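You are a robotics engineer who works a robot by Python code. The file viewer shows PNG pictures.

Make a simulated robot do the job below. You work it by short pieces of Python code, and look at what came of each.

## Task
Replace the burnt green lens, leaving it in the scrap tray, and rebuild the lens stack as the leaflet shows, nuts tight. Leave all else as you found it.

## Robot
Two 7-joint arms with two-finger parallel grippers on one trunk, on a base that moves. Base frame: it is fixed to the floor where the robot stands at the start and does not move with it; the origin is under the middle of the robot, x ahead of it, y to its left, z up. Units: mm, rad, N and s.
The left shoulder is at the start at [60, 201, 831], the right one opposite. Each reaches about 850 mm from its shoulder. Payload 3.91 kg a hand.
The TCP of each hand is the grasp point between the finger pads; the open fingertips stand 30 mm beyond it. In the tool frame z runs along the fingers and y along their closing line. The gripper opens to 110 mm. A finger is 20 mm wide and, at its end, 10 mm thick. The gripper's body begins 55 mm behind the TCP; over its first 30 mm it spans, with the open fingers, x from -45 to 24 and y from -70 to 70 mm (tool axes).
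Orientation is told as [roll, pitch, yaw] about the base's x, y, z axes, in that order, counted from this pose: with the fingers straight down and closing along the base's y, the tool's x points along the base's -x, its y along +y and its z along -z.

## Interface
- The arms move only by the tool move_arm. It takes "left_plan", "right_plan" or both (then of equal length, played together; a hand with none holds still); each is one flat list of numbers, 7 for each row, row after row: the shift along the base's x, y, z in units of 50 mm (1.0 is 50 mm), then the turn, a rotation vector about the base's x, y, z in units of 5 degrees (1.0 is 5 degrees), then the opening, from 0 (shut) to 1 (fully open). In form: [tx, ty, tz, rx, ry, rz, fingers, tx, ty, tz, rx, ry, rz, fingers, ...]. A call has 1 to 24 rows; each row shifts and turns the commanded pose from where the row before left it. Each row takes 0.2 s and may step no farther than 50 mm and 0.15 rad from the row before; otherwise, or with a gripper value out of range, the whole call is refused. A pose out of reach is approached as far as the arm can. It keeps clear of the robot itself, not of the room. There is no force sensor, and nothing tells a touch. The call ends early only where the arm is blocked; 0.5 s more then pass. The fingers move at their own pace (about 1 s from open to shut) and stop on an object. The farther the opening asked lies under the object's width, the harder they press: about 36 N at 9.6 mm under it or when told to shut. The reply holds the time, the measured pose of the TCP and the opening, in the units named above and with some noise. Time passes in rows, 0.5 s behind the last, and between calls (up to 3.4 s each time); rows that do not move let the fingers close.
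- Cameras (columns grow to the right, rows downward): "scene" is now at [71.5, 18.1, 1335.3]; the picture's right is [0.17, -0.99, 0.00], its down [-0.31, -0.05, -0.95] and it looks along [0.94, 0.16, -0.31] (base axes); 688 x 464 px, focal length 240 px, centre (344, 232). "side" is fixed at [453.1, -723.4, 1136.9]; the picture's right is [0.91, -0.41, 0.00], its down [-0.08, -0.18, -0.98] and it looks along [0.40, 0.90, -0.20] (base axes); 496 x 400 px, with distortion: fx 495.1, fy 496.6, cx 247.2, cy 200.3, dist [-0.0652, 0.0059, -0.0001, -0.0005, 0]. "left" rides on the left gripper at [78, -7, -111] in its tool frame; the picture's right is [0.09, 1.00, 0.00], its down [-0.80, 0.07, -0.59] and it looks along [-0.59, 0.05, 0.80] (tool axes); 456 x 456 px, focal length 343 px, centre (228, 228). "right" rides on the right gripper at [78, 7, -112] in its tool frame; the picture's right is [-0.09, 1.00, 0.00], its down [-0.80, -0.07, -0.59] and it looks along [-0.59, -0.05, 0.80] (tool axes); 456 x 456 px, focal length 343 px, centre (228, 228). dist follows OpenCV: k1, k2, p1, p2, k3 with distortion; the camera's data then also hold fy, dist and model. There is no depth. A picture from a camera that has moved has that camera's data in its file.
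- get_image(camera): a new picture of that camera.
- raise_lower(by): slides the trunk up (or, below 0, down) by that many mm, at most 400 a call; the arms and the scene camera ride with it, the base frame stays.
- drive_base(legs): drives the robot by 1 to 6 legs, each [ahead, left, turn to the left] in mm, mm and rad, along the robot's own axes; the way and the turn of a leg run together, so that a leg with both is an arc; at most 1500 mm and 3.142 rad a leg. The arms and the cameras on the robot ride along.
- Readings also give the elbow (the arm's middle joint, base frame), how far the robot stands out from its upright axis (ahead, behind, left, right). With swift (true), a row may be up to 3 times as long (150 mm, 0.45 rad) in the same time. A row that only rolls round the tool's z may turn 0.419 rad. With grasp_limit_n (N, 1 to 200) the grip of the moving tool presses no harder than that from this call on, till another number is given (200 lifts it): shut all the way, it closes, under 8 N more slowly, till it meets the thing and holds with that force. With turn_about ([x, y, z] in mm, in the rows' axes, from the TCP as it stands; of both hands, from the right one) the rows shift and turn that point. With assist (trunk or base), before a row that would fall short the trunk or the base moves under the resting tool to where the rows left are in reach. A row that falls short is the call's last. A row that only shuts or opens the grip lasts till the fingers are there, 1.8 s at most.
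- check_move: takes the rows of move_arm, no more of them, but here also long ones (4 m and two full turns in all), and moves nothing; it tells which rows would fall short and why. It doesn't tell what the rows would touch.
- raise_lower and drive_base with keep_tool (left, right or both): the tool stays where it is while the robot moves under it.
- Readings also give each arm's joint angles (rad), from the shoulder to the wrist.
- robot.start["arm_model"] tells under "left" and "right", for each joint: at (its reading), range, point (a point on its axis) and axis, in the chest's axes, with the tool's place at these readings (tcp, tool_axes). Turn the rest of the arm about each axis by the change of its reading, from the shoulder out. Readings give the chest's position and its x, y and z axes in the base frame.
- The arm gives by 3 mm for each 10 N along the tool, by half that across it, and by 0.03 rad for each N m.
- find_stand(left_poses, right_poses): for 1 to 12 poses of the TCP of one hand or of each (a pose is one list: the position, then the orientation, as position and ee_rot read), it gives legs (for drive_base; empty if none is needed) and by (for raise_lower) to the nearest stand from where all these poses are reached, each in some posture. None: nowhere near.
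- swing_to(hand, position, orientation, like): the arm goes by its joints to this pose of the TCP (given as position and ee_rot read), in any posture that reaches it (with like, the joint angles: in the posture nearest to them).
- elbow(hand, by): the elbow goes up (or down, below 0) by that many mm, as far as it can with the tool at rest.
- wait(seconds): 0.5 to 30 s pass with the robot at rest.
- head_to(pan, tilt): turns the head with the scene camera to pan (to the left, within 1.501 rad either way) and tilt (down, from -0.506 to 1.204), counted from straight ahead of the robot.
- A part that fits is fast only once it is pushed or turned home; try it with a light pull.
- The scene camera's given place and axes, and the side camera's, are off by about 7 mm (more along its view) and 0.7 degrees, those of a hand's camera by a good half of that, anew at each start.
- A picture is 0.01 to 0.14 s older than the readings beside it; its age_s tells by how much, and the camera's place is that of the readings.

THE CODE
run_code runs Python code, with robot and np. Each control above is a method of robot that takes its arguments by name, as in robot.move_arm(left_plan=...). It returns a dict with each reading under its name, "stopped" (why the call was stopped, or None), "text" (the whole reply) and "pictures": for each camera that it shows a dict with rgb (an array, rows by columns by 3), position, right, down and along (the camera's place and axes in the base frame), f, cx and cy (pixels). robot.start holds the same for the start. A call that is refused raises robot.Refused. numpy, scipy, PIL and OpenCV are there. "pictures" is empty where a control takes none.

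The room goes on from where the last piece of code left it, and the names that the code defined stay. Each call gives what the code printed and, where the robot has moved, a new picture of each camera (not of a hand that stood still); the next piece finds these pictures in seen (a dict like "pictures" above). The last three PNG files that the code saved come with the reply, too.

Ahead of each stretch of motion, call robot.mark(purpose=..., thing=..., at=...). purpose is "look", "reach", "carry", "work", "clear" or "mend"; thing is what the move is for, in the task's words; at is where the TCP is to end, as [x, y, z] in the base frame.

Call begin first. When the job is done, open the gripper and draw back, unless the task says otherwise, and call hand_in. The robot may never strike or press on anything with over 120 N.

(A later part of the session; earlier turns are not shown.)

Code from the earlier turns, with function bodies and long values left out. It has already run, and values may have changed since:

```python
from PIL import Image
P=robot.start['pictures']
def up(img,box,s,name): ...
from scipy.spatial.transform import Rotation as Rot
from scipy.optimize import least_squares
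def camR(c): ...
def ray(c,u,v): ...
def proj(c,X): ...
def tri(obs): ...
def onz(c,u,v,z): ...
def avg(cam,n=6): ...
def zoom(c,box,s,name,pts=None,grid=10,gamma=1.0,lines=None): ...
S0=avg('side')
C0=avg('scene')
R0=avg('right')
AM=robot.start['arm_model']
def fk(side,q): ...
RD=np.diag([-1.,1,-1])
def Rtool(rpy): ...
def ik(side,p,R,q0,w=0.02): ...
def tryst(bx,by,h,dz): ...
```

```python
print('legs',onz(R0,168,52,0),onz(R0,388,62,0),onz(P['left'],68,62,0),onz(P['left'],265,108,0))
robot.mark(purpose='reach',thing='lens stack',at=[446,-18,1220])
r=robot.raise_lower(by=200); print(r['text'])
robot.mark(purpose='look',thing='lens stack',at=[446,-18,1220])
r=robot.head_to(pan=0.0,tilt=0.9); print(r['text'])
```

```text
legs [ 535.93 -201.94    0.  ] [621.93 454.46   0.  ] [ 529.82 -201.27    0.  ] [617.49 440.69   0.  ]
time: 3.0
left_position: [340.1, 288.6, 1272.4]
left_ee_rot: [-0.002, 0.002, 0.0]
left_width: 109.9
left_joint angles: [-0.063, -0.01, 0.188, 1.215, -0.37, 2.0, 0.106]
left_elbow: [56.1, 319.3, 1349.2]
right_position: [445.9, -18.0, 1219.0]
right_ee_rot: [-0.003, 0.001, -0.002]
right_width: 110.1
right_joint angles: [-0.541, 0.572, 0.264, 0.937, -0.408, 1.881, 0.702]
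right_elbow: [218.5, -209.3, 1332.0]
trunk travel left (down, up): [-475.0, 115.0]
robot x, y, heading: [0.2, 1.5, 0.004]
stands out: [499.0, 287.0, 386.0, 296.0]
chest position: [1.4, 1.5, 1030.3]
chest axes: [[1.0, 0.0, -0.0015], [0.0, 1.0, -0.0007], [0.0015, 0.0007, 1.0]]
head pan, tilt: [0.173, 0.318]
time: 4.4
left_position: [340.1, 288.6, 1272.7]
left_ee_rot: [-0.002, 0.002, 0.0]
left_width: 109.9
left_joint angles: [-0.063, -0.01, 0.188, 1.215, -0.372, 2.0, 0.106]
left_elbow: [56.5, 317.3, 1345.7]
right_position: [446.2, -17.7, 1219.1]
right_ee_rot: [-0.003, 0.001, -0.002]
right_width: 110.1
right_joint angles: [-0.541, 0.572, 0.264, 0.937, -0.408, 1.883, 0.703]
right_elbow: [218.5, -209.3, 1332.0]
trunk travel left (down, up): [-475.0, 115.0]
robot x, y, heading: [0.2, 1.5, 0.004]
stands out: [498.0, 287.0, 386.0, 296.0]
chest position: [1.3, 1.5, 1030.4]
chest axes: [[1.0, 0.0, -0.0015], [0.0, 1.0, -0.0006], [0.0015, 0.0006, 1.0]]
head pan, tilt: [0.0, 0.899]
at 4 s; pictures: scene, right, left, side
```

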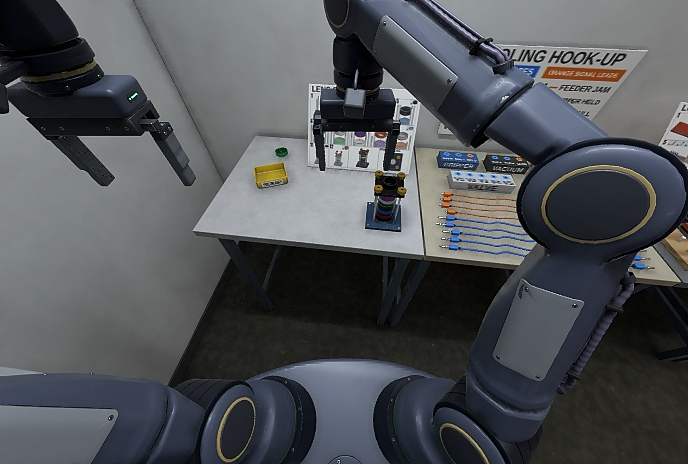

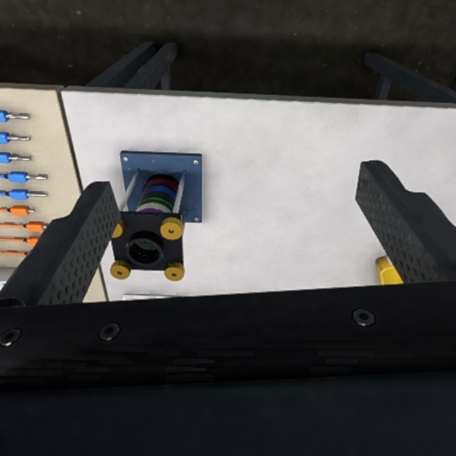

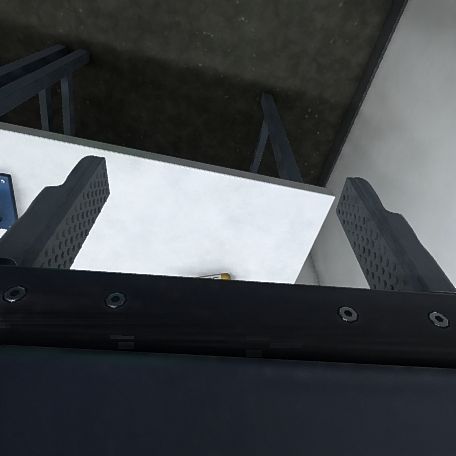

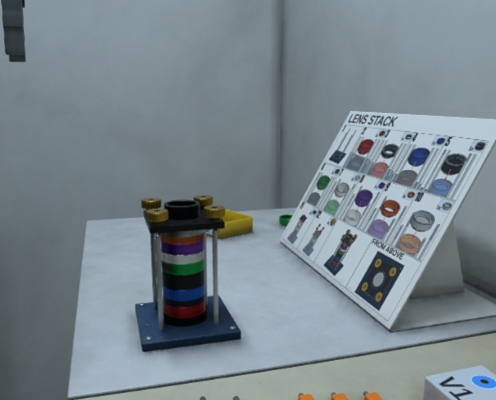

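```python
C1=avg('scene');R1=avg('right');L1=avg('left')
print({k:v for k,v in C1.items() if k!='rgb'})
for z in (1000,850,700,400,300):
    print(z,[onz(C1,u,v,z)[:2].round() for u,v in [(344,359),(250,379),(290,365),(400,365),(440,379)]])
print('wall',onz(C1,170,385,0),onz(C1,235,270,0))
print('table',onz(C1,194,232,850),onz(C1,425,256,850))
zoom(C1,(160,330,520,464),3.2,'a.png',grid=20,gamma=.7)
zoom(R1,(95,140,215,290),8,'b.png',gamma=.7)
zoom(C1,(240,80,430,240),6,'c.png',gamma=.8)
```

```text
{'position': array([  52.8,    0.9, 1480.6]), 'right': array([-0., -1.,  0.]), 'down': array([-0.78, -0.  , -0.62]), 'along': array([ 0.62, -0.  , -0.78]), 'f': 240.3, 'cx': 344.0, 'cy': 232.0, 'age_s': 0.021}
1000 [array([142.,   1.]), array([112., 162.]), array([133.,  96.]), array([133., -99.]), array([ 112., -164.])]
850 [array([170.,   0.]), array([130., 212.]), array([158., 126.]), array([ 158., -130.]), array([ 130., -216.])]
700 [array([198.,   0.]), array([148., 263.]), array([183., 156.]), array([ 183., -161.]), array([ 148., -268.])]
400 [array([254.,   0.]), array([185., 363.]), array([233., 216.]), array([ 233., -223.]), array([ 185., -371.])]
300 [array([273.,   0.]), array([197., 397.]), array([250., 235.]), array([ 250., -244.]), array([ 197., -405.])]
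wall [207.12 908.85   0.  ] [888.43 761.21   0.  ]
table [553.   502.57 850.  ] [ 458.01 -251.08  850.  ]
at 4 s; pictures: a.png, b.png, c.png
```

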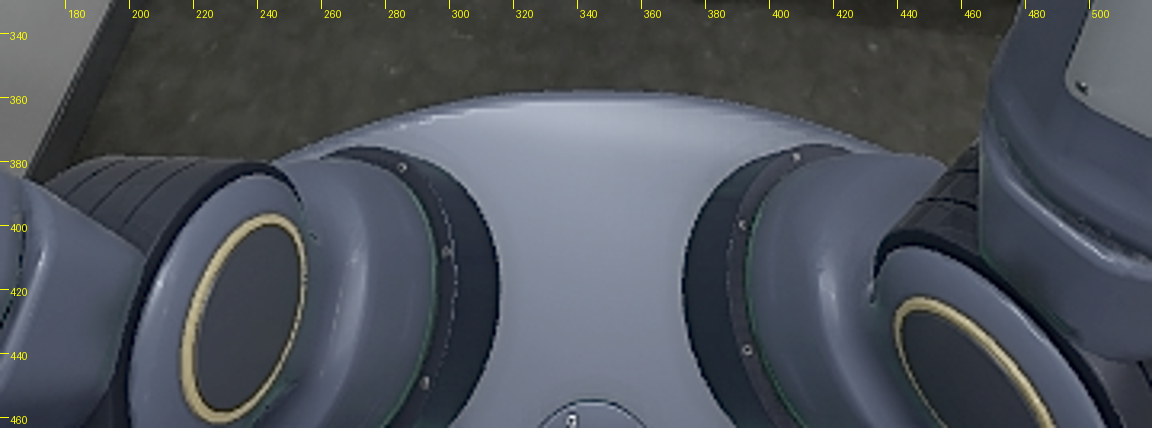

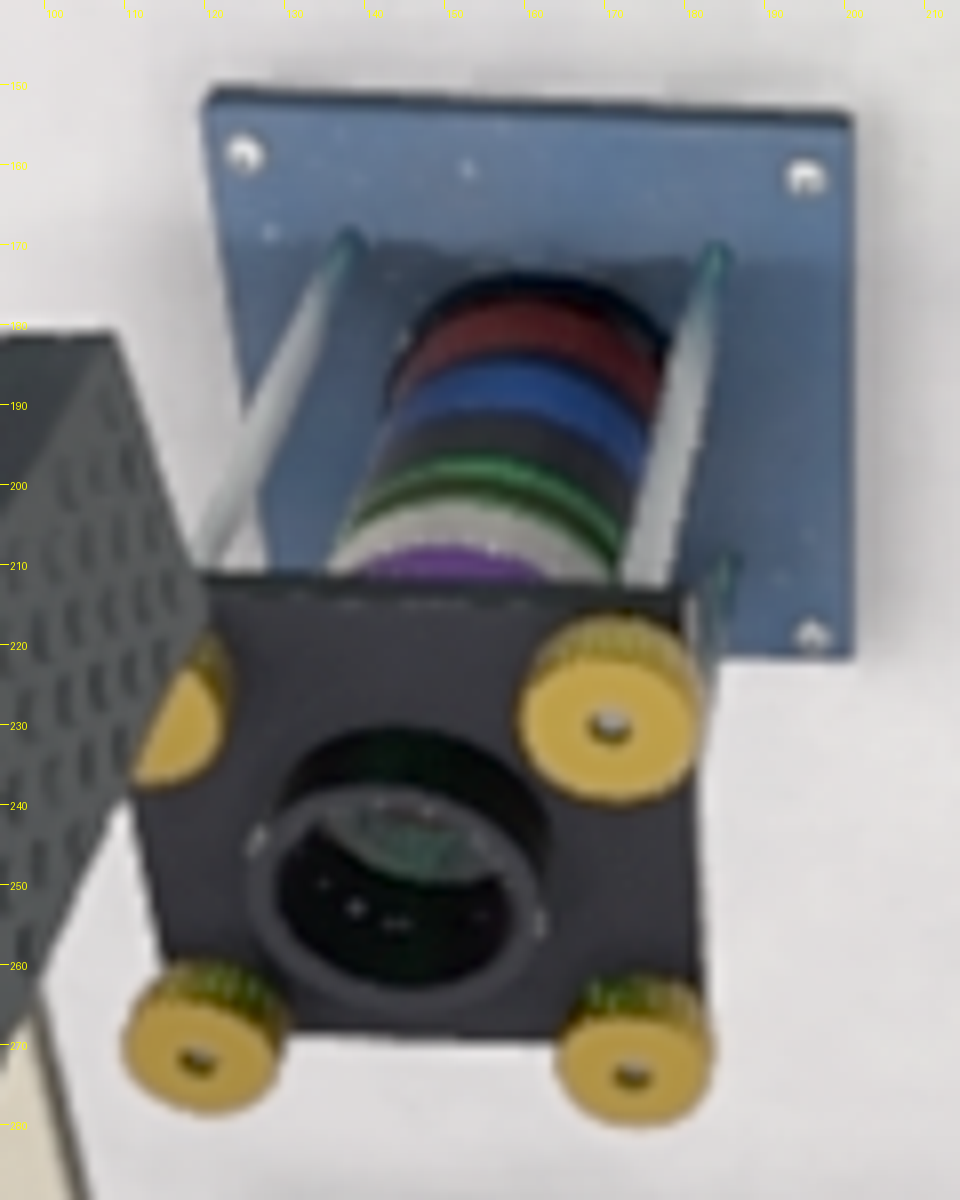

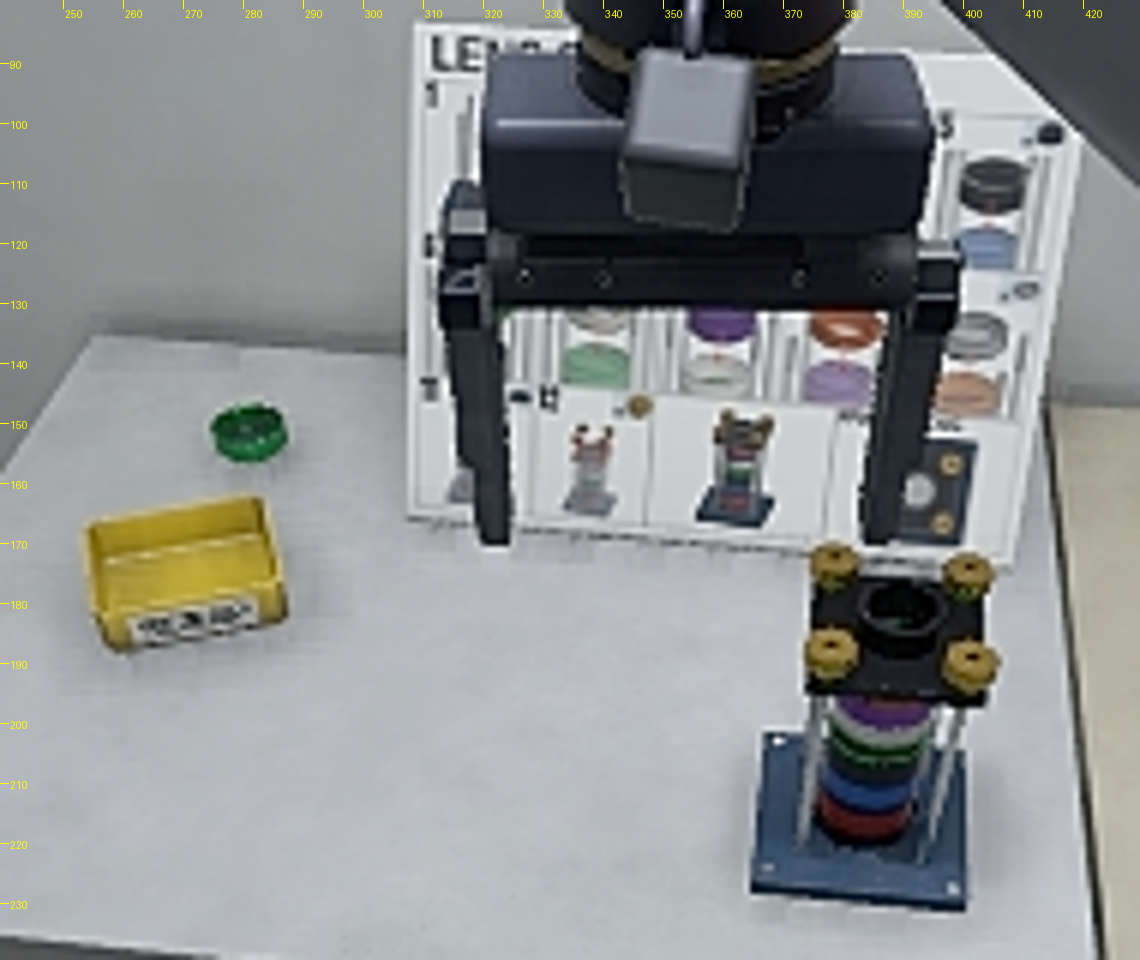

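```python
robot.mark(purpose='reach',thing='lens stack',at=[739,59,1219])
r=robot.drive_base(legs=[[290,149,-0.127]]); print(r['text'])
```

```text
time: 6.6
left_position: [673.1, 367.7, 1273.1]
left_ee_rot: [-0.002, 0.0, -0.132]
left_width: 109.9
left_joint angles: [-0.065, -0.014, 0.19, 1.216, -0.37, 2.002, 0.108]
left_elbow: [399.1, 436.0, 1349.5]
right_position: [737.0, 50.3, 1220.7]
right_ee_rot: [0.0, -0.002, -0.132]
right_width: 110.1
right_joint angles: [-0.543, 0.567, 0.265, 0.941, -0.407, 1.881, 0.705]
right_elbow: [486.8, -110.3, 1331.2]
trunk travel left (down, up): [-475.0, 115.0]
robot x, y, heading: [303.6, 126.5, -0.136]
stands out: [495.0, 287.0, 385.0, 297.0]
chest position: [301.6, 128.3, 1030.5]
chest axes: [[0.9913, -0.1313, -0.0005], [0.1313, 0.9913, -0.0002], [0.0005, 0.0001, 1.0]]
head pan, tilt: [0.0, 0.899]
at 7 s; pictures: scene, right, left, side
```

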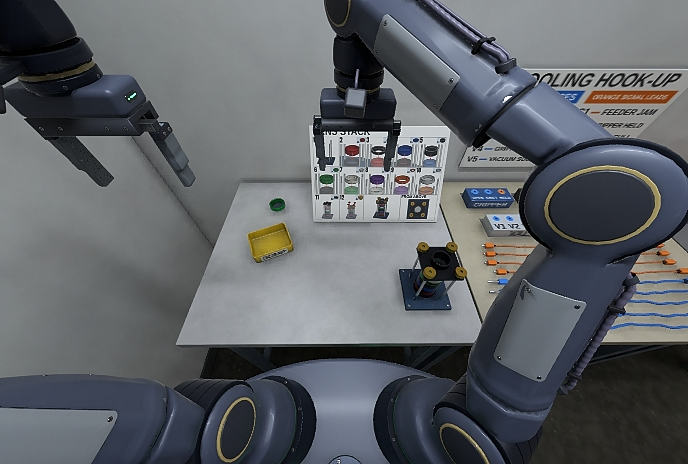

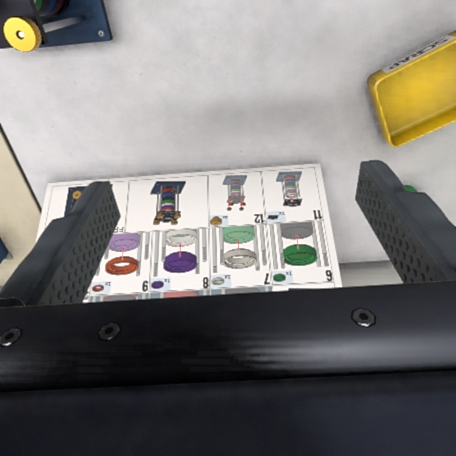

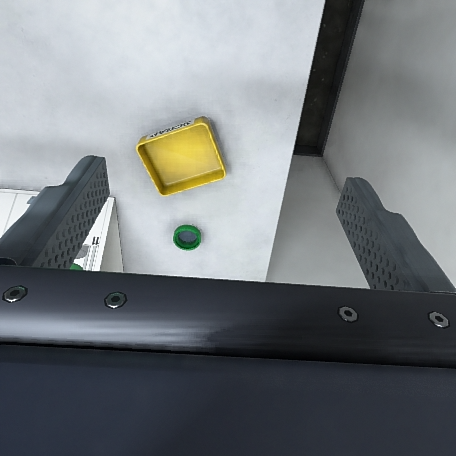

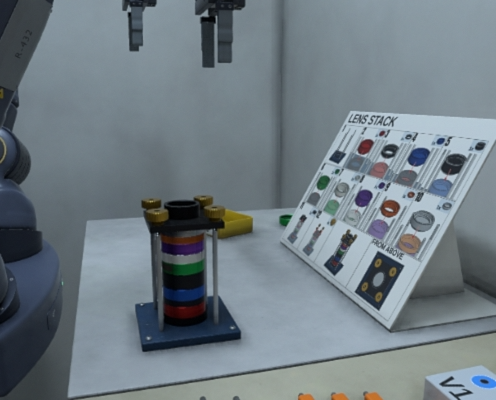

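```python
C2=avg('scene');R2=avg('right');L2=avg('left')
im=zoom(R2,(40,155,350,305),4.5,None,grid=0).rotate(180); im.save('a.png')
zoom(C2,(305,120,455,230),8,'b.png',grid=0)
zoom(C2,(390,232,480,320),12,'c.png',gamma=.7)
```

```text
at 7 s; pictures: a.png, b.png, c.png
```

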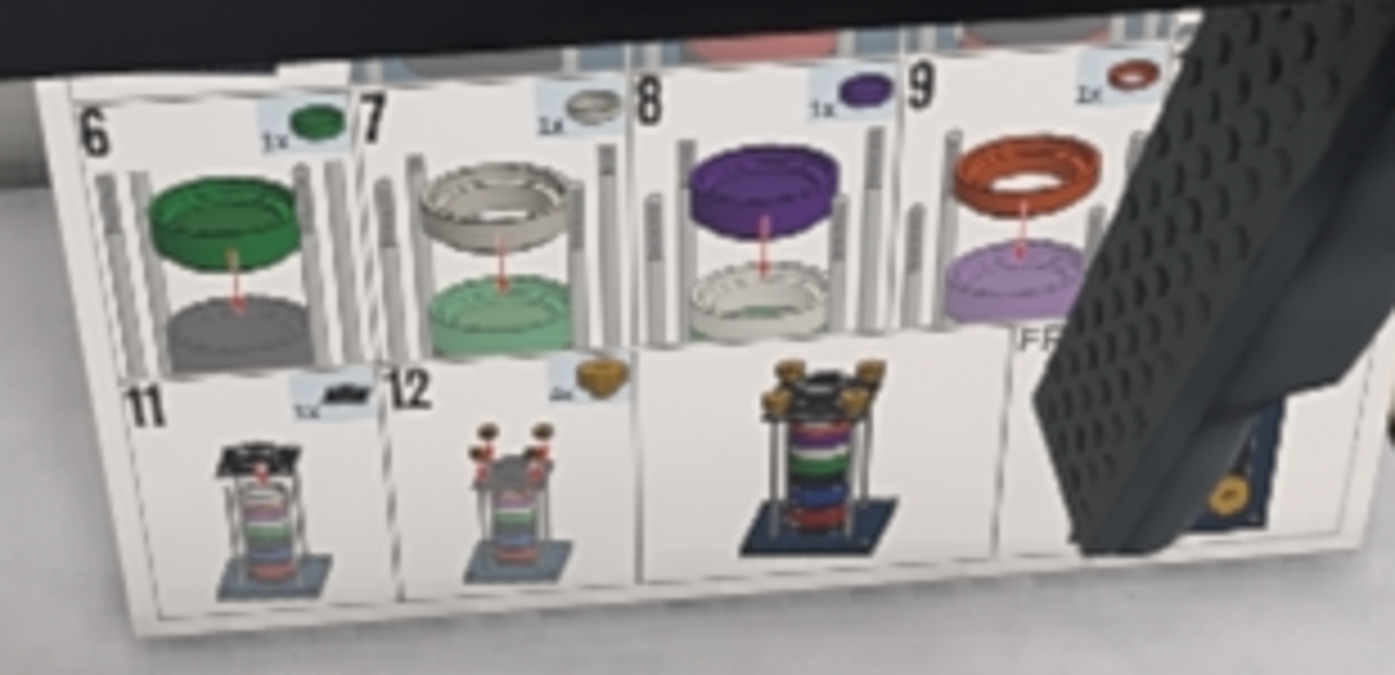

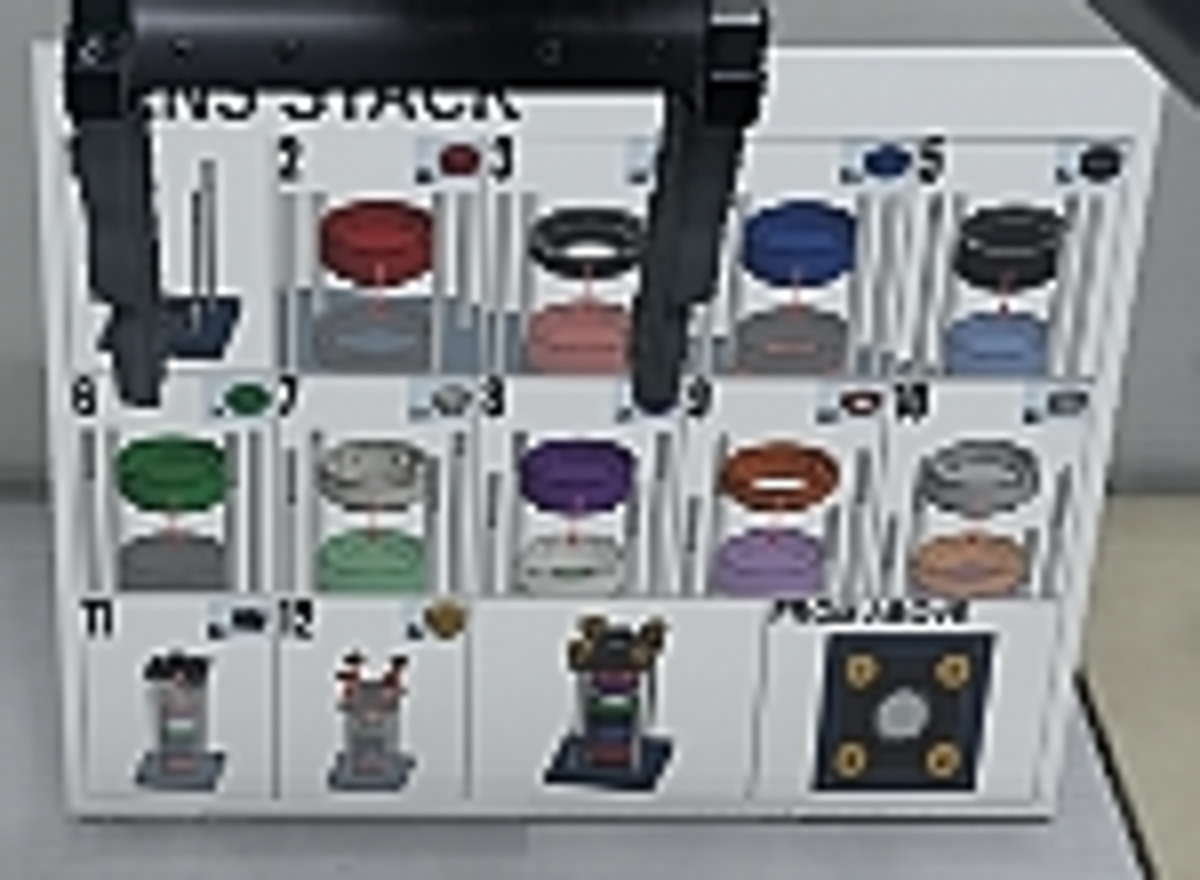

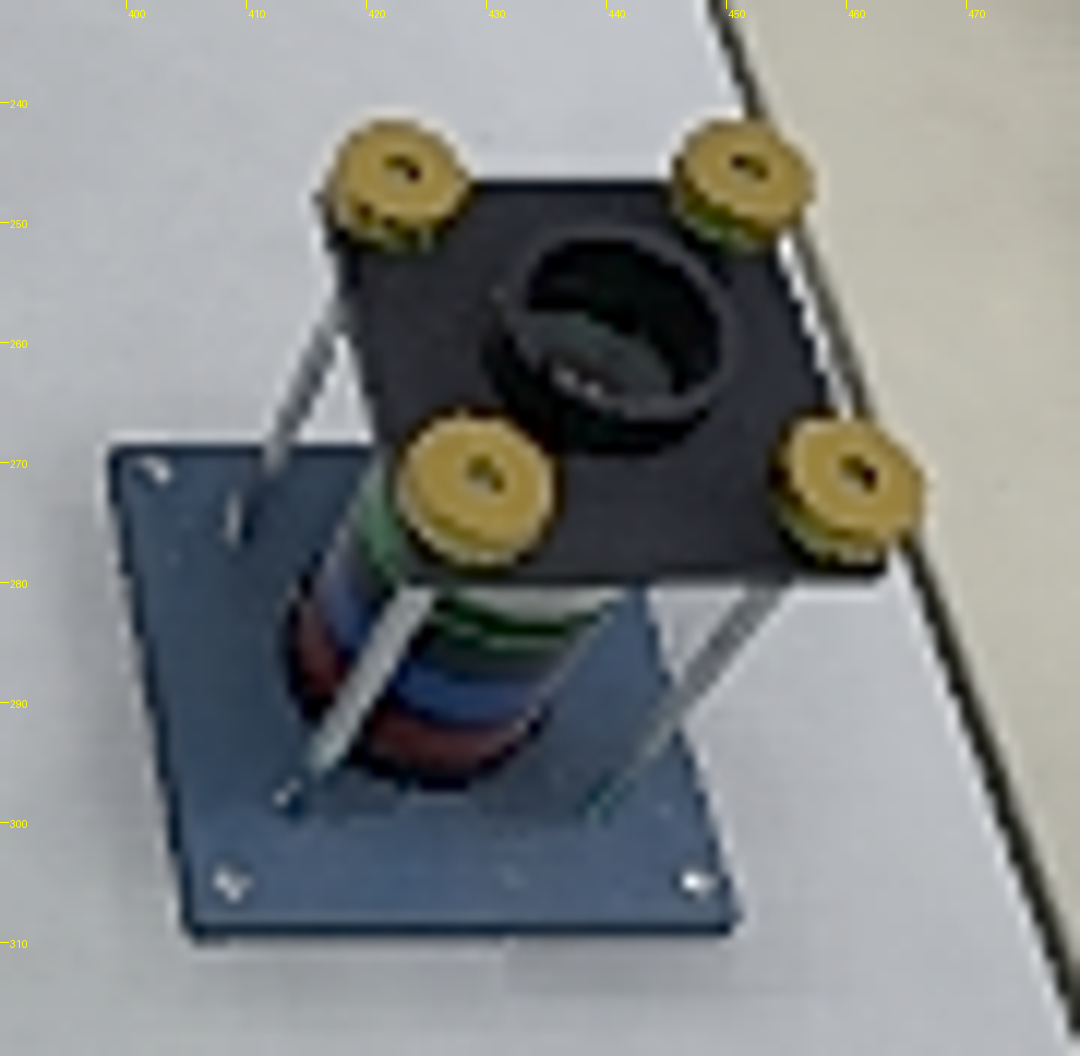

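```python
np.set_printoptions(precision=4)
for i in range(3):
    r=robot.get_image(camera='right'); c=r['pictures']['right']; print(list(r.keys()),c['position'],c['right'],c['along'])
np.set_printoptions(precision=2)
def mount(r,side):
    c=r['pictures'][side]; Rt=Rtool(r[side+'_ee_rot']); p=np.array(r[side+'_position'])
    return Rt.T@(c['position']-p), Rt.T@camR(c).T
MT={s:mount(robot.start,s) for s in ('left','right')}
for s in MT: print(s,MT[s][0],MT[s][1].T.round(4).tolist())
def toolcam(s):
    t,R=MT[s]; return dict(position=t,right=R[:,0],down=R[:,1],along=R[:,2],f=343.1,cx=228.,cy=228.)
F=[[x,y,z] for y in (-55,55) for x in (10,-10) for z in (30,)]+[[10,y,z] for y in (-55,55) for z in (0,)]+[[10,-65,30],[10,65,30]]
for s,c,n in (('right',R1,'a.png'),('left',L2,'b.png')):
    pp=proj(toolcam(s),F); print(s,pp.round(1).tolist())
    a=zoom(c,(50,140,140,280),7,None,pts=pp,gamma=.6); b=zoom(c,(325,140,415,280),7,None,pts=pp,gamma=.6)
    im=Image.new('RGB',(a.width*2,a.height)); im.paste(a,(0,0)); im.paste(b,(a.width,0)); im.save(n)
zoom(R2,(0,0,130,70),9,'c.png')
```

```text
['stopped', 'text', 'taken', 'pictures'] [ 662.3   69.4 1332.3] [0.2199 0.9755 0.0004] [ 0.5818 -0.1308 -0.8028]
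['stopped', 'text', 'taken', 'pictures'] [ 662.3   69.4 1332.3] [0.2199 0.9755 0.0004] [ 0.5818 -0.1308 -0.8028]
['stopped', 'text', 'taken', 'pictures'] [ 662.3   69.4 1332.3] [0.2199 0.9755 0.0004] [ 0.5818 -0.1308 -0.8028]
left [  78.82   -5.9  -110.74] [[0.0881, 0.9961, -0.0009], [-0.7994, 0.0701, -0.5967], [-0.5944, 0.0533, 0.8024]]
right [  78.61    8.33 -110.79] [[-0.0868, 0.9962, -0.0023], [-0.8017, -0.0712, -0.5935], [-0.5914, -0.0497, 0.8048]]
right [[102.5, 175.5], [114.8, 211.7], [346.0, 155.8], [341.1, 194.7], [79.8, 211.9], [368.5, 190.1], [81.2, 177.2], [369.0, 154.0]]
left [[103.0, 154.5], [108.4, 193.4], [347.0, 174.0], [335.0, 210.3], [79.4, 188.8], [368.6, 210.5], [79.9, 152.6], [368.3, 175.8]]
at 7 s; pictures: a.png, b.png, c.png
```

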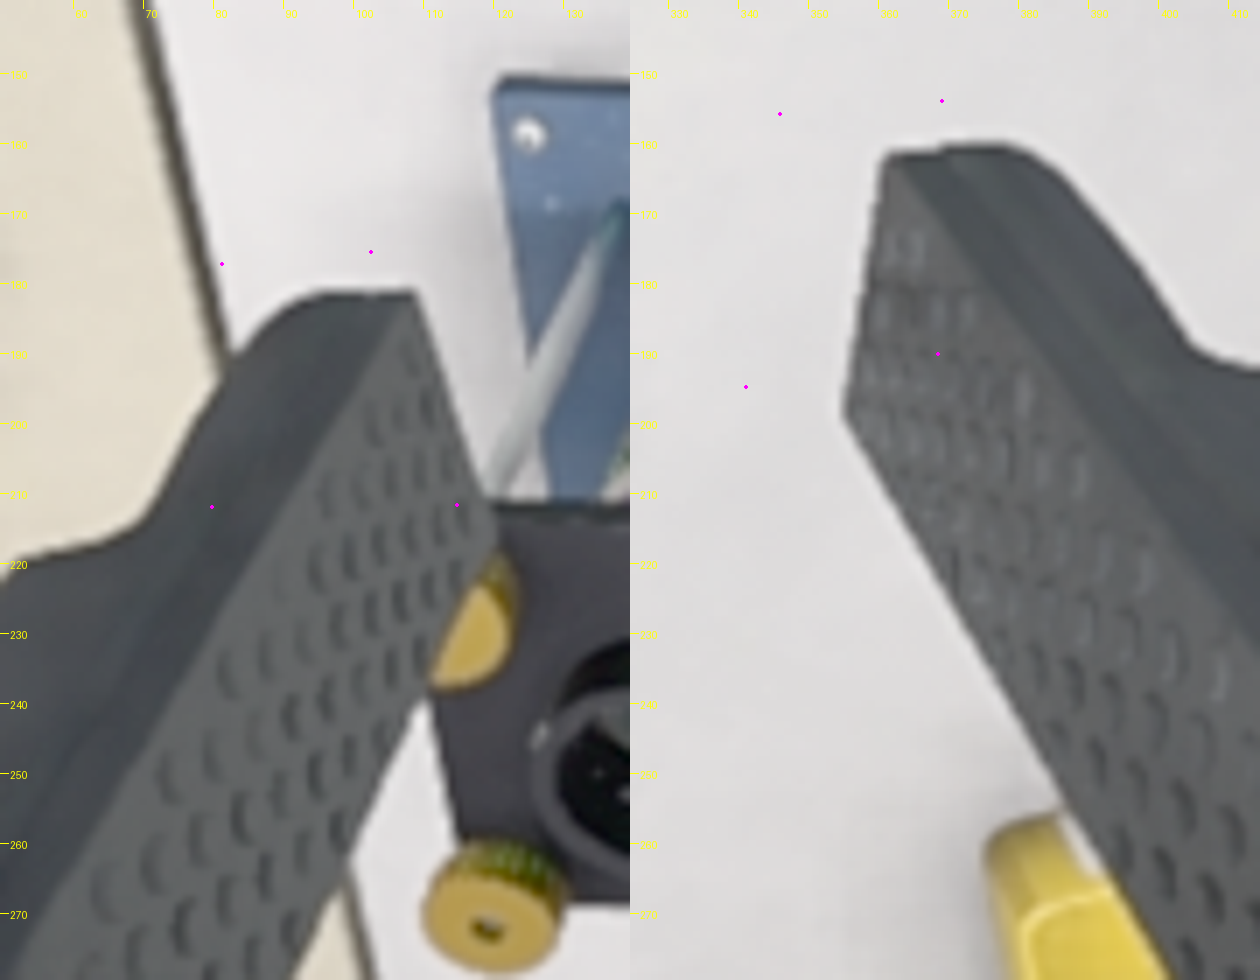

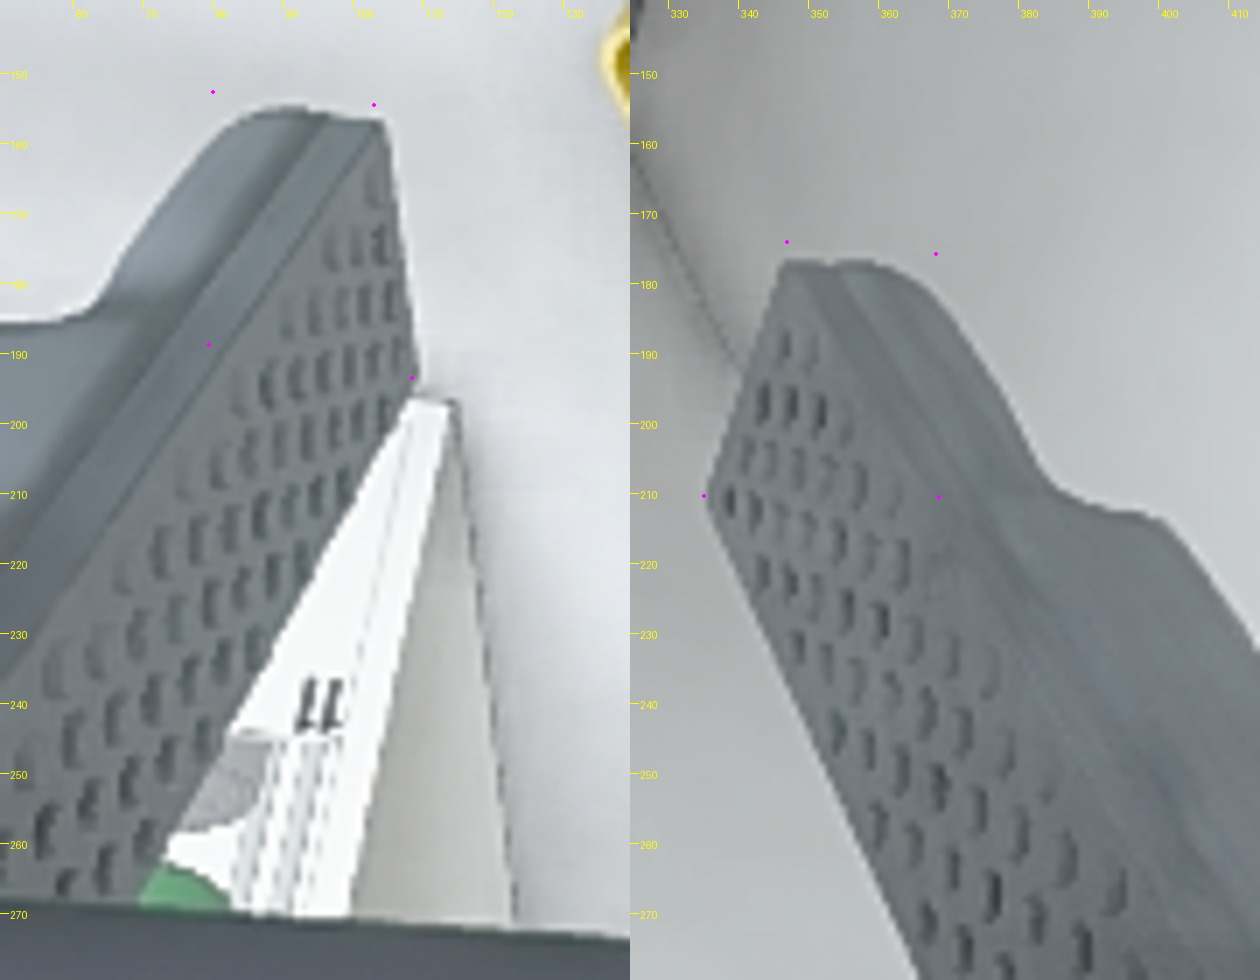

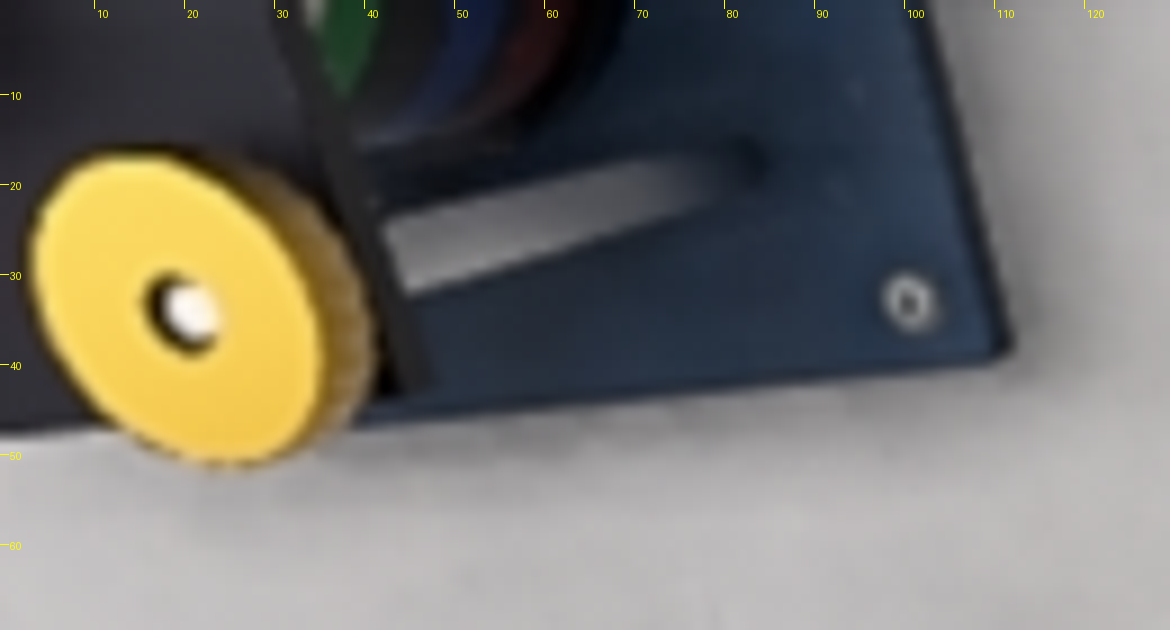

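```python
OBS=[] # (camname, camdict, feature, u, v, sigma)
def add(name,c,d,s=0.6):
    for k,(u,v) in d.items(): OBS.append((name,{a:b for a,b in c.items() if a!='rgb'},k,u,v,s))
add('right',R0,dict(sNL=(179.8,248)),1.0)
add('right',R1,dict(sNR=(125,158.7),sNL=(195.2,161.7),sFL=(196,218.8),nNL=(170.8,230),nFL=(173.3,273.6),nFR=(119.2,271.8)),1.0)
add('right',R2,dict(nFL=(19.3,34.2),sFL=(100.7,33)),1.0)
add('scene',C0,dict(sNL=(417.5,352.3),sNR=(462.5,362.3),sFL=(418,325.7)),.8)
add('scene',C1,dict(nFL=(378.6,172.3),nFR=(401,174.2),nNL=(377.8,187.2),nNR=(401.5,189.4),sNL=(367.5,224),sNR=(398.3,227.3),sFL=(369.3,202.7)),.8)
add('scene',C2,dict(nFL=(423,245.3),nFR=(451.7,245.2),nNL=(429.7,271),nNR=(461,270.8),sFL=(402.2,270.3),sNL=(408.6,305),sNR=(447.3,304.8)),.6)
add('side',S0,dict(nNR=(156.7,210),nFR=(214,207),nFL=(203,196),nNL=(150.7,198.7),sNR=(148.2,337.5),sFR=(232,327),sNL=(141.3,304)),.5)
TOBS=[('right',(1,-55),(107.8,181)),('right',(-1,-55),(120.2,215.9)),('right',(1,55),(361,161.5)),('right',(-1,55),(355,198.5)),
      ('left',(1,-55),(103.5,156.7)),('left',(-1,-55),(108.7,194)),('left',(1,55),(346.7,176.7)),('left',(-1,55),(335.3,210.5))]
CN=['right','left','scene','side']
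SG=dict(NR=(-1,-1),NL=(-1,1),FL=(1,1),FR=(1,-1))
def corr(c,e):
    R=camR(c).T; c2=dict(c); c2['position']=np.array(c['position'])+R@e[:3]
    R2_=R@Rot.from_rotvec(e[3:]).as_matrix(); c2['right'],c2['down'],c2['along']=R2_.T
    c2['cx']=c['cx']-.5; c2['cy']=c['cy']-.5
    return c2
def feat(g,k):
    cx,cy,yaw,a,zn,b,zs=g[:7]; sx,sy=SG[k[1:]]
    h,z=dict(n=(a,zn),s=(b,zs),r=(a,g[8]))[k[0]]
    return np.array([cx+h*(sx*np.cos(yaw)-sy*np.sin(yaw)),cy+h*(sx*np.sin(yaw)+sy*np.cos(yaw)),z])
def BA(verbose=True):
    global E,G
    def res(x):
        g=x[:9]; e={n:x[9+6*i:15+6*i]*[1,1,1,.01,.01,.01] for i,n in enumerate(CN)}; out=[]
        for n,c,k,u,v,s in OBS:
            X=feat(g,k) if isinstance(k,str) else k
            out+=list((proj(corr(c,e[n]),X)[0]-[u,v])/s)
        for n,(sx,y),uv in TOBS:
            out+=list((proj(corr(toolcam(n),e[n]),[sx*g[7],y,30])[0]-uv)/.8)
        for n in CN:
            sp,sr=(3.5,.005) if n in('left','right') else (6,.009)
            out+=list(e[n][:3]/sp)+list(e[n][3:]/sr)
        out.append((g[8]-g[4]+2)/3)
        return np.array(out)
    s=least_squares(res,np.r_[625,-138,-.14,35,1014,52,862,9.5,1012,np.zeros(24)],loss='soft_l1',f_scale=2)
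    G=s.x[:9]; E={n:s.x[9+6*i:15+6*i]*[1,1,1,.01,.01,.01] for i,n in enumerate(CN)}
    sd=np.sqrt(np.diag(np.linalg.inv(s.jac.T@s.jac)))
    print('G',G.round(3).tolist(),'sd',sd[:9].round(2).tolist())
    for n in CN: print(n,E[n][:3],np.degrees(E[n][3:]))
    if verbose:
        for i,o in enumerate(OBS): print(o[0],o[2],(s.fun[2*i:2*i+2]*o[5]).round(1),end='; ')
        print(s.fun[2*len(OBS):2*len(OBS)+2*len(TOBS)]*.8)
    for k in SG: print(k,feat(G,'n'+k),end=' ')
    print()
BA()
print(mount(r,'right')[0] if 'right_position' in r else '')
```

```text
G [624.607, -138.465, -0.133, 34.208, 1009.991, 51.297, 860.789, 9.422, 1007.991] sd [1.2, 0.99, 0.01, 0.25, 1.24, 0.28, 1.35, 0.15, 3.25]
right [-5.08 -1.78  5.5 ] [ 0.46  0.14 -0.12]
left [-0.34 -0.76 -0.18] [ 0.02  0.01 -0.02]
scene [-4.2  -5.14 10.17] [-0.05  0.35  0.16]
side [0.18 1.38 2.96] [-0.14 -0.09 -0.16]
right sNL [-0.8 -0.1]; right sNR [ 0.5 -0.6]; right sNL [ 0.8 -0.5]; right sFL [ 0.4 -0. ]; right nNL [0.5 0.4]; right nFL [0.7 0.5]; right nFR [0.1 0.4]; right nFL [-0.9  0.2]; right sFL [-0.4 -0.6]; scene sNL [0.4 0.5]; scene sNR [0.3 0.6]; scene sFL [0.4 0.1]; scene nFL [0.3 0.2]; scene nFR [0.4 0.1]; scene nNL [0.2 0.1]; scene nNR [ 0.4 -0.1]; scene sNL [0.  0.3]; scene sNR [0.2 0.1]; scene sFL [0.1 0. ]; scene nFL [-0.2 -0. ]; scene nFR [-0.1  0. ]; scene nNL [-0.3 -0.2]; scene nNR [-0.5 -0. ]; scene sFL [ 0.1 -0.2]; scene sNL [-0.2 -0.5]; scene sNR [-0.1 -0.4]; side nNR [-0.2  0.1]; side nFR [ 0.2 -0.3]; side nFL [-0.1  0.2]; side nNL [0.1 0.2]; side sNR [ 0.  -0.1]; side sFR [0.1 0. ]; side sNL [-0.1 -0.2]; [ 0.78 -0.22 -0.25  0.04 -0.35 -0.24 -0.23  0.43  0.07  0.37 -0.13 -0.37 -0.03 -0.12  0.08  0.07]
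NR [ 586.15 -167.82 1009.99] NL [ 595.25 -100.01 1009.99] FL [ 663.06 -109.11 1009.99] FR [ 653.96 -176.92 1009.99]
at 7 s; pictures: none, as the robot has not moved
```

```python
def cc(name,c): return corr(c,E[name])
SC=cc('side',S0)
ctr=np.array([G[0],G[1]]); dcam=SC['position'][:2]-ctr; dist=np.linalg.norm(dcam); dcam/=dist
def zfront(u,v,c0,r):  # height at which the ray meets the front of a cylinder
    o,d=ray(SC,u,v); t=(np.linalg.norm(o[:2]-c0)-r)/np.linalg.norm(d[:2]); return (o+d*t)[2]
def width(u1,u2,v,c0):
    o,d1=ray(SC,u1,v); o,d2=ray(SC,u2,v); a=abs(np.arctan2(d1[1],d1[0])-np.arctan2(d2[1],d2[0])); return 2*np.sin(a/2)*np.linalg.norm(o[:2]-c0)
print('lens dia',width(160.5,203.7,240,ctr),'tube',width(164,198.5,208,ctr))
nNR=feat(G,'nNR')[:2]; nFR=feat(G,'nFR')[:2]
print('nut dia',width(145.7,168.3,214,nNR),width(203.3,224.7,211,nFR),'collar',width(151.3,163,222.5,nNR),'rod',width(212.3,216.8,260,nFR))
for n,v in dict(grey_bot=237,orange_bot=244.2,purple_bot=254.5,white_bot=263.7,green_bot=275,black_bot=289.2,blue_bot=301,black2_bot=306,red_bot=318.7).items(): print(n,round(zfront(182,v,ctr,26),1))
print('tube top',zfront(181,207,ctr,21),'tube bot',zfront(181,218.7,ctr,21))
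print('nut top',zfront(156.7,212.7,nNR,12.7),'knurl bot',zfront(156.7,221.3,nNR,12.7),'collar bot',zfront(156.7,225.7,nNR,7))
print('table',zfront(142.3,351,ctr+np.array([-59*.991-59*.133,59*.133-59*.991]),0))
def circ(c,r,z,n=40): 
    a=np.linspace(0,2*np.pi,n); return np.c_[c[0]+r*np.cos(a),c[1]+r*np.sin(a),np.full(n,z)]
def loc(u,w,z=0): 
    y=G[2]; return np.array([G[0]+u*np.cos(y)-w*np.sin(y),G[1]+u*np.sin(y)+w*np.cos(y),z])
L=[proj(SC,circ(feat(G,'n'+k),12.7,z)) for k in SG for z in (1010,1000)]+[proj(SC,circ(ctr,21,z)) for z in (1010,995)]
L+=[proj(SC,[loc(a*44,b*44,z) for a,b in [(1,1),(1,-1),(-1,-1),(-1,1),(1,1)]]) for z in (994,988)]
zoom(S0,(135,188,235,250),12,'a.png',gamma=.6,lines=L)
zoom(S0,(135,188,235,250),12,'b.png',gamma=.6)
```

```text
lens dia 54.080364919943094 tube 42.6228051842764
nut dia 25.896869378125366 25.569487265019543 collar 13.455218199061173 rod 5.492620356975914
grey_bot 973.2
orange_bot 964.2
purple_bot 951.2
white_bot 939.6
green_bot 925.1
black_bot 906.6
blue_bot 891.1
black2_bot 884.5
red_bot 867.5
tube top 1009.0533682184514 tube bot 994.6589761458099
nut top 1009.7612624001551 knurl bot 999.763741346434 collar bot 993.1825282801378
table 848.3024879818627
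at 7 s; pictures: a.png, b.png
```

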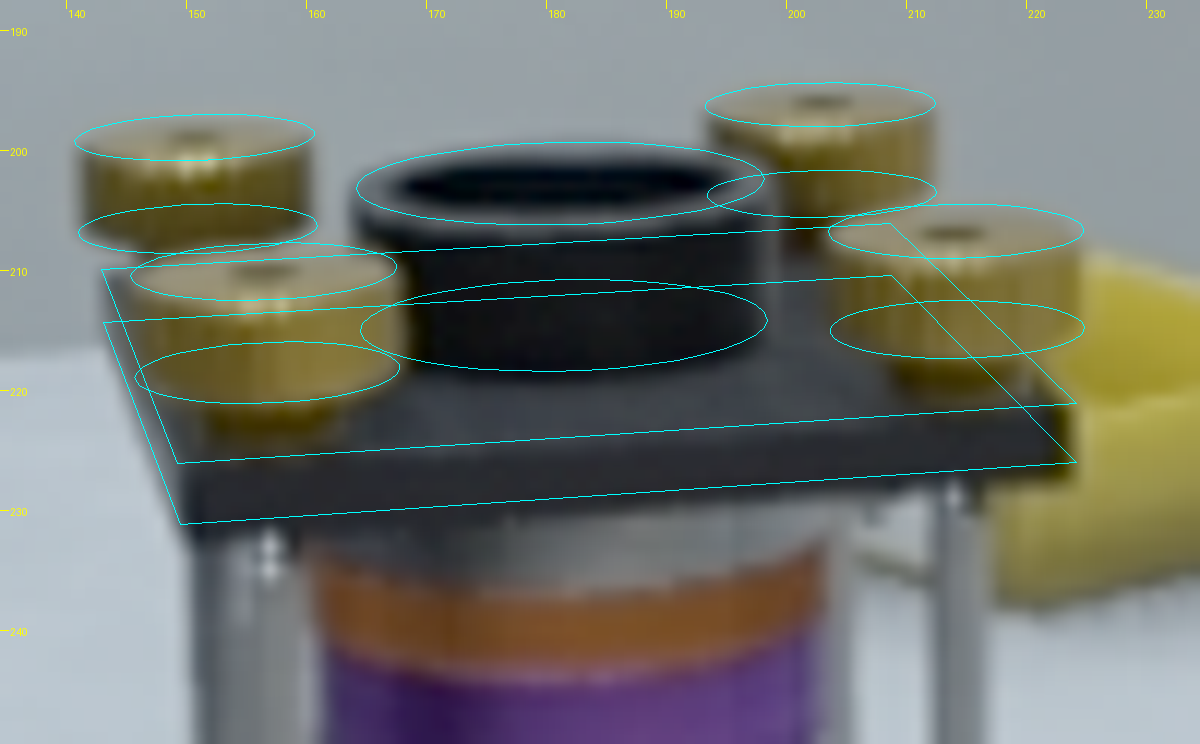

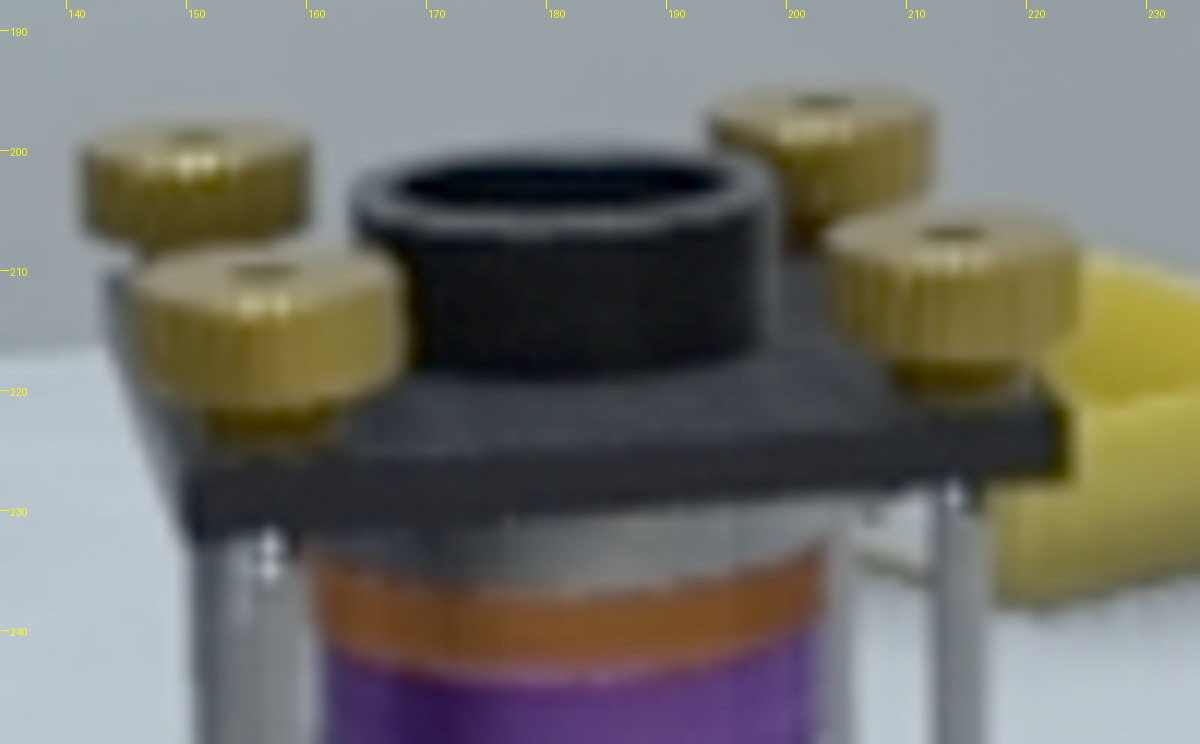

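```python
from scipy.interpolate import PchipInterpolator
CMD={'right':np.array([737.0,50.3,1220.7,-0.132,110.]),'left':np.array([673.1,367.7,1273.1,-0.132,110.])} # x y z yaw opening
LOG=[]; LAST={}
def path(side,wps,vmax=42,wmax=0.145,n=None,ease=True,smooth=True):
    W=np.array([CMD[side]]+[list(w) for w in wps],float)
    seg=np.maximum.reduce([np.linalg.norm(np.diff(W[:,:3],axis=0),axis=1)/vmax,abs(np.diff(W[:,3]))/wmax,np.full(len(W)-1,1e-3)])
    s=np.r_[0,np.cumsum(seg)]
    f=PchipInterpolator(s,W) if (smooth and len(W)>2) else (lambda t:np.array([np.interp(t,s,W[:,j]) for j in range(5)]).T)
    ss=np.linspace(0,s[-1],400); D=f(ss)
    c=np.r_[0,np.cumsum(np.maximum.reduce([np.linalg.norm(np.diff(D[:,:3],axis=0),axis=1)/vmax,abs(np.diff(D[:,3]))/wmax,np.full(399,1e-6)]))]
    N=n or 1
    while True:
        v=np.ones(N)
        if ease and N>=4: v[0]=.55; v[-1]=.4
        if ease and N>=8: v[-2]=.8
        if n or v.sum()>=c[-1]-1e-6: break
        N+=1
    t=np.cumsum(v)/v.sum()*c[-1]
    return f(np.interp(t,c,ss))
def torows(side,Pp):
    prev=CMD[side].copy(); rows=[]
    for p in Pp:
        d=p-prev; rows+=[d[0]/50,d[1]/50,d[2]/50,0,0,d[3]/np.radians(5),float(np.clip(p[4]/110,0,1))]; prev=p
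    return [float(x) for x in rows]
def show(r,sides):
    for s in sides:
        p=np.array(r[s+'_position']); e=np.array(r[s+'_ee_rot']); c=CMD[s]
        dy=(e[2]-c[3]+np.pi)%(2*np.pi)-np.pi
        print(f"t={r['time']} {s} pos {p} err {(p-c[:3]).round(1)} tilt {e[0]:.3f} {e[1]:.3f} yaw {c[3]:.3f} dyaw {dy:.3f} w {r[s+'_width']} q {r[s+'_joint angles']}", 'STOP '+str(r['stopped']) if r['stopped'] else '')
def play(quiet=False,**kw):
    Ps={s:np.array(kw.pop(s),float) for s in ('left','right') if s in kw}
    N=max(len(p) for p in Ps.values())
    for s in Ps: Ps[s]=np.vstack([Ps[s]]+[Ps[s][-1:]]*(N-len(Ps[s])))
    for i in range(0,N,24):
        r=robot.move_arm(**{s+'_plan':torows(s,p[i:i+24]) for s,p in Ps.items()},**kw)
        for s,p in Ps.items(): CMD[s]=p[i:i+24][-1].copy()
        LOG.append(({s:CMD[s].copy() for s in CMD},r)); LAST['r']=r
        if not quiet or r['stopped']: show(r,Ps)
        if r['stopped']: print(r['text']); raise RuntimeError('stopped')
    return r
def myik(side,p,yaw,q0=None):
    r=LAST.get('r'); c=np.array([301.6,128.3,1030.5]); Rb=Rot.from_euler('z',-.1317).as_matrix()
    q0=np.array(q0 if q0 is not None else (r[side+'_joint angles'] if r else AM[side]['at']))
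    return ik(side,Rb.T@(np.array(p)-c),Rb.T@Rtool([0,0,yaw]),q0)
for k in SG: print(k,myik('right',feat(G,'n'+k)+[0,0,22],0))
n=feat(G,'nNR')
Pp=path('right',[[n[0],n[1],1062,-2.45,36]])
print(len(Pp)); print(robot.check_move(right_plan=torows('right',Pp))['text'])
```

```text
NR (array([-0.22, -0.07, -0.14,  2.05, -0.38,  1.22,  0.1 ]), np.float64(4.65110055450477e-05))
NL (array([-0.29,  0.01,  0.02,  2.06, -0.36,  1.21,  0.33]), np.float64(4.377277259759547e-05))
FL (array([-0.18,  0.19,  0.08,  1.86, -0.38,  1.21,  0.28]), np.float64(4.143959290579022e-05))
FR (array([-0.09,  0.13, -0.03,  1.84, -0.37,  1.21,  0.07]), np.float64(4.478772514016787e-05))
18
every row is in reach
at 7 s; pictures: scene, side
```

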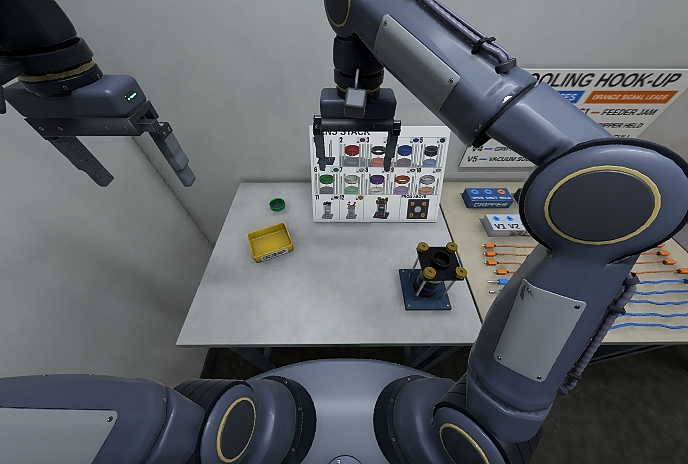

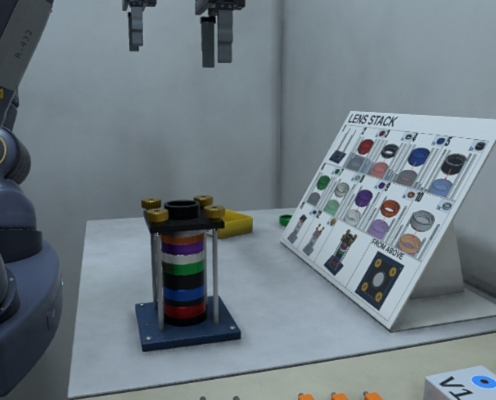

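```python
def path(side,wps,vmax=42,wmax=0.145,n=None,ease=True,smooth=True):
    W=np.array([CMD[side]]+[list(w) for w in wps],float)
    seg=np.maximum.reduce([np.linalg.norm(np.diff(W[:,:3],axis=0),axis=1)/vmax,abs(np.diff(W[:,3]))/wmax,np.full(len(W)-1,1e-3)])
    s=np.r_[0,np.cumsum(seg)]
    f=PchipInterpolator(s,W) if (smooth and len(W)>2) else (lambda t:np.array([np.interp(t,s,W[:,j]) for j in range(5)]).T)
    ss=np.linspace(0,s[-1],400); D=f(ss)
    c=np.r_[0,np.cumsum(np.maximum.reduce([np.linalg.norm(np.diff(D[:,:3],axis=0),axis=1)/vmax,abs(np.diff(D[:,3]))/wmax,np.full(399,1e-6)]))]
    N=n or 1
    while True:
        v=np.ones(N)
        if ease and N>=4: v[0]=.55; v[-1]=.4
        if ease and N>=8: v[-2]=.8
        if n or v.sum()>=c[-1]-1e-6: break
        N+=1
    t=np.interp(np.cumsum(v)/v.sum()*c[-1],c,ss)
    out=f(t); out[:,4]=W[np.clip(np.searchsorted(s,t-1e-6),1,len(W)-1),4]; out[-1]=W[-1]
    return out
robot.mark(purpose='reach',thing='nut',at=[float(n[0]),float(n[1]),1032])
r=play(right=path('right',[[n[0],n[1],1062,-2.65,36]]))
print(r['text']); print(mount(r,'right')[0])
```

```text
t=11.4 right pos [ 589.6 -167.  1062.5] err [3.4 0.8 0.5] tilt 0.000 0.002 yaw -2.650 dyaw 0.004 w 35.8 q [-0.297, -0.101, -0.162, 1.981, -0.375, 1.325, 2.752] 
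time: 11.4
left_position: [677.1, 368.4, 1272.3]
left_ee_rot: [-0.001, 0.002, -0.131]
left_width: 109.9
left_joint angles: [-0.065, -0.009, 0.188, 1.213, -0.372, 2.002, 0.106]
left_elbow: [402.2, 434.5, 1348.1]
right_position: [589.6, -167.0, 1062.5]
right_ee_rot: [0.0, 0.002, -2.646]
right_width: 35.8
right_joint angles: [-0.297, -0.101, -0.162, 1.981, -0.375, 1.325, 2.752]
right_elbow: [286.0, -199.1, 1344.4]
right joints allow a turn about the tool's z of: [0.175, -5.76]
trunk travel left (down, up): [-475.0, 115.0]
robot x, y, heading: [303.6, 126.5, -0.136]
stands out: [416.0, 287.0, 385.0, 394.0]
chest position: [301.9, 128.0, 1030.5]
chest axes: [[0.9913, -0.1313, -0.0009], [0.1313, 0.9913, 0.0], [0.0009, -0.0001, 1.0]]
head pan, tilt: [0.0, 0.899]
Traceback (most recent call last):
  File "code14", line 21, in <module>
    print(r['text']); print(mount(r,'right')[0])
                            ~~~~~^^^^^^^^^^^
  File "code10", line 7, in mount
    c=r['pictures'][side]; Rt=Rtool(r[side+'_ee_rot']); p=np.array(r[side+'_position'])
      ~~~~~~~~~~~~~^^^^^^
KeyError: 'right'
at 11 s; pictures: scene, right, side
```

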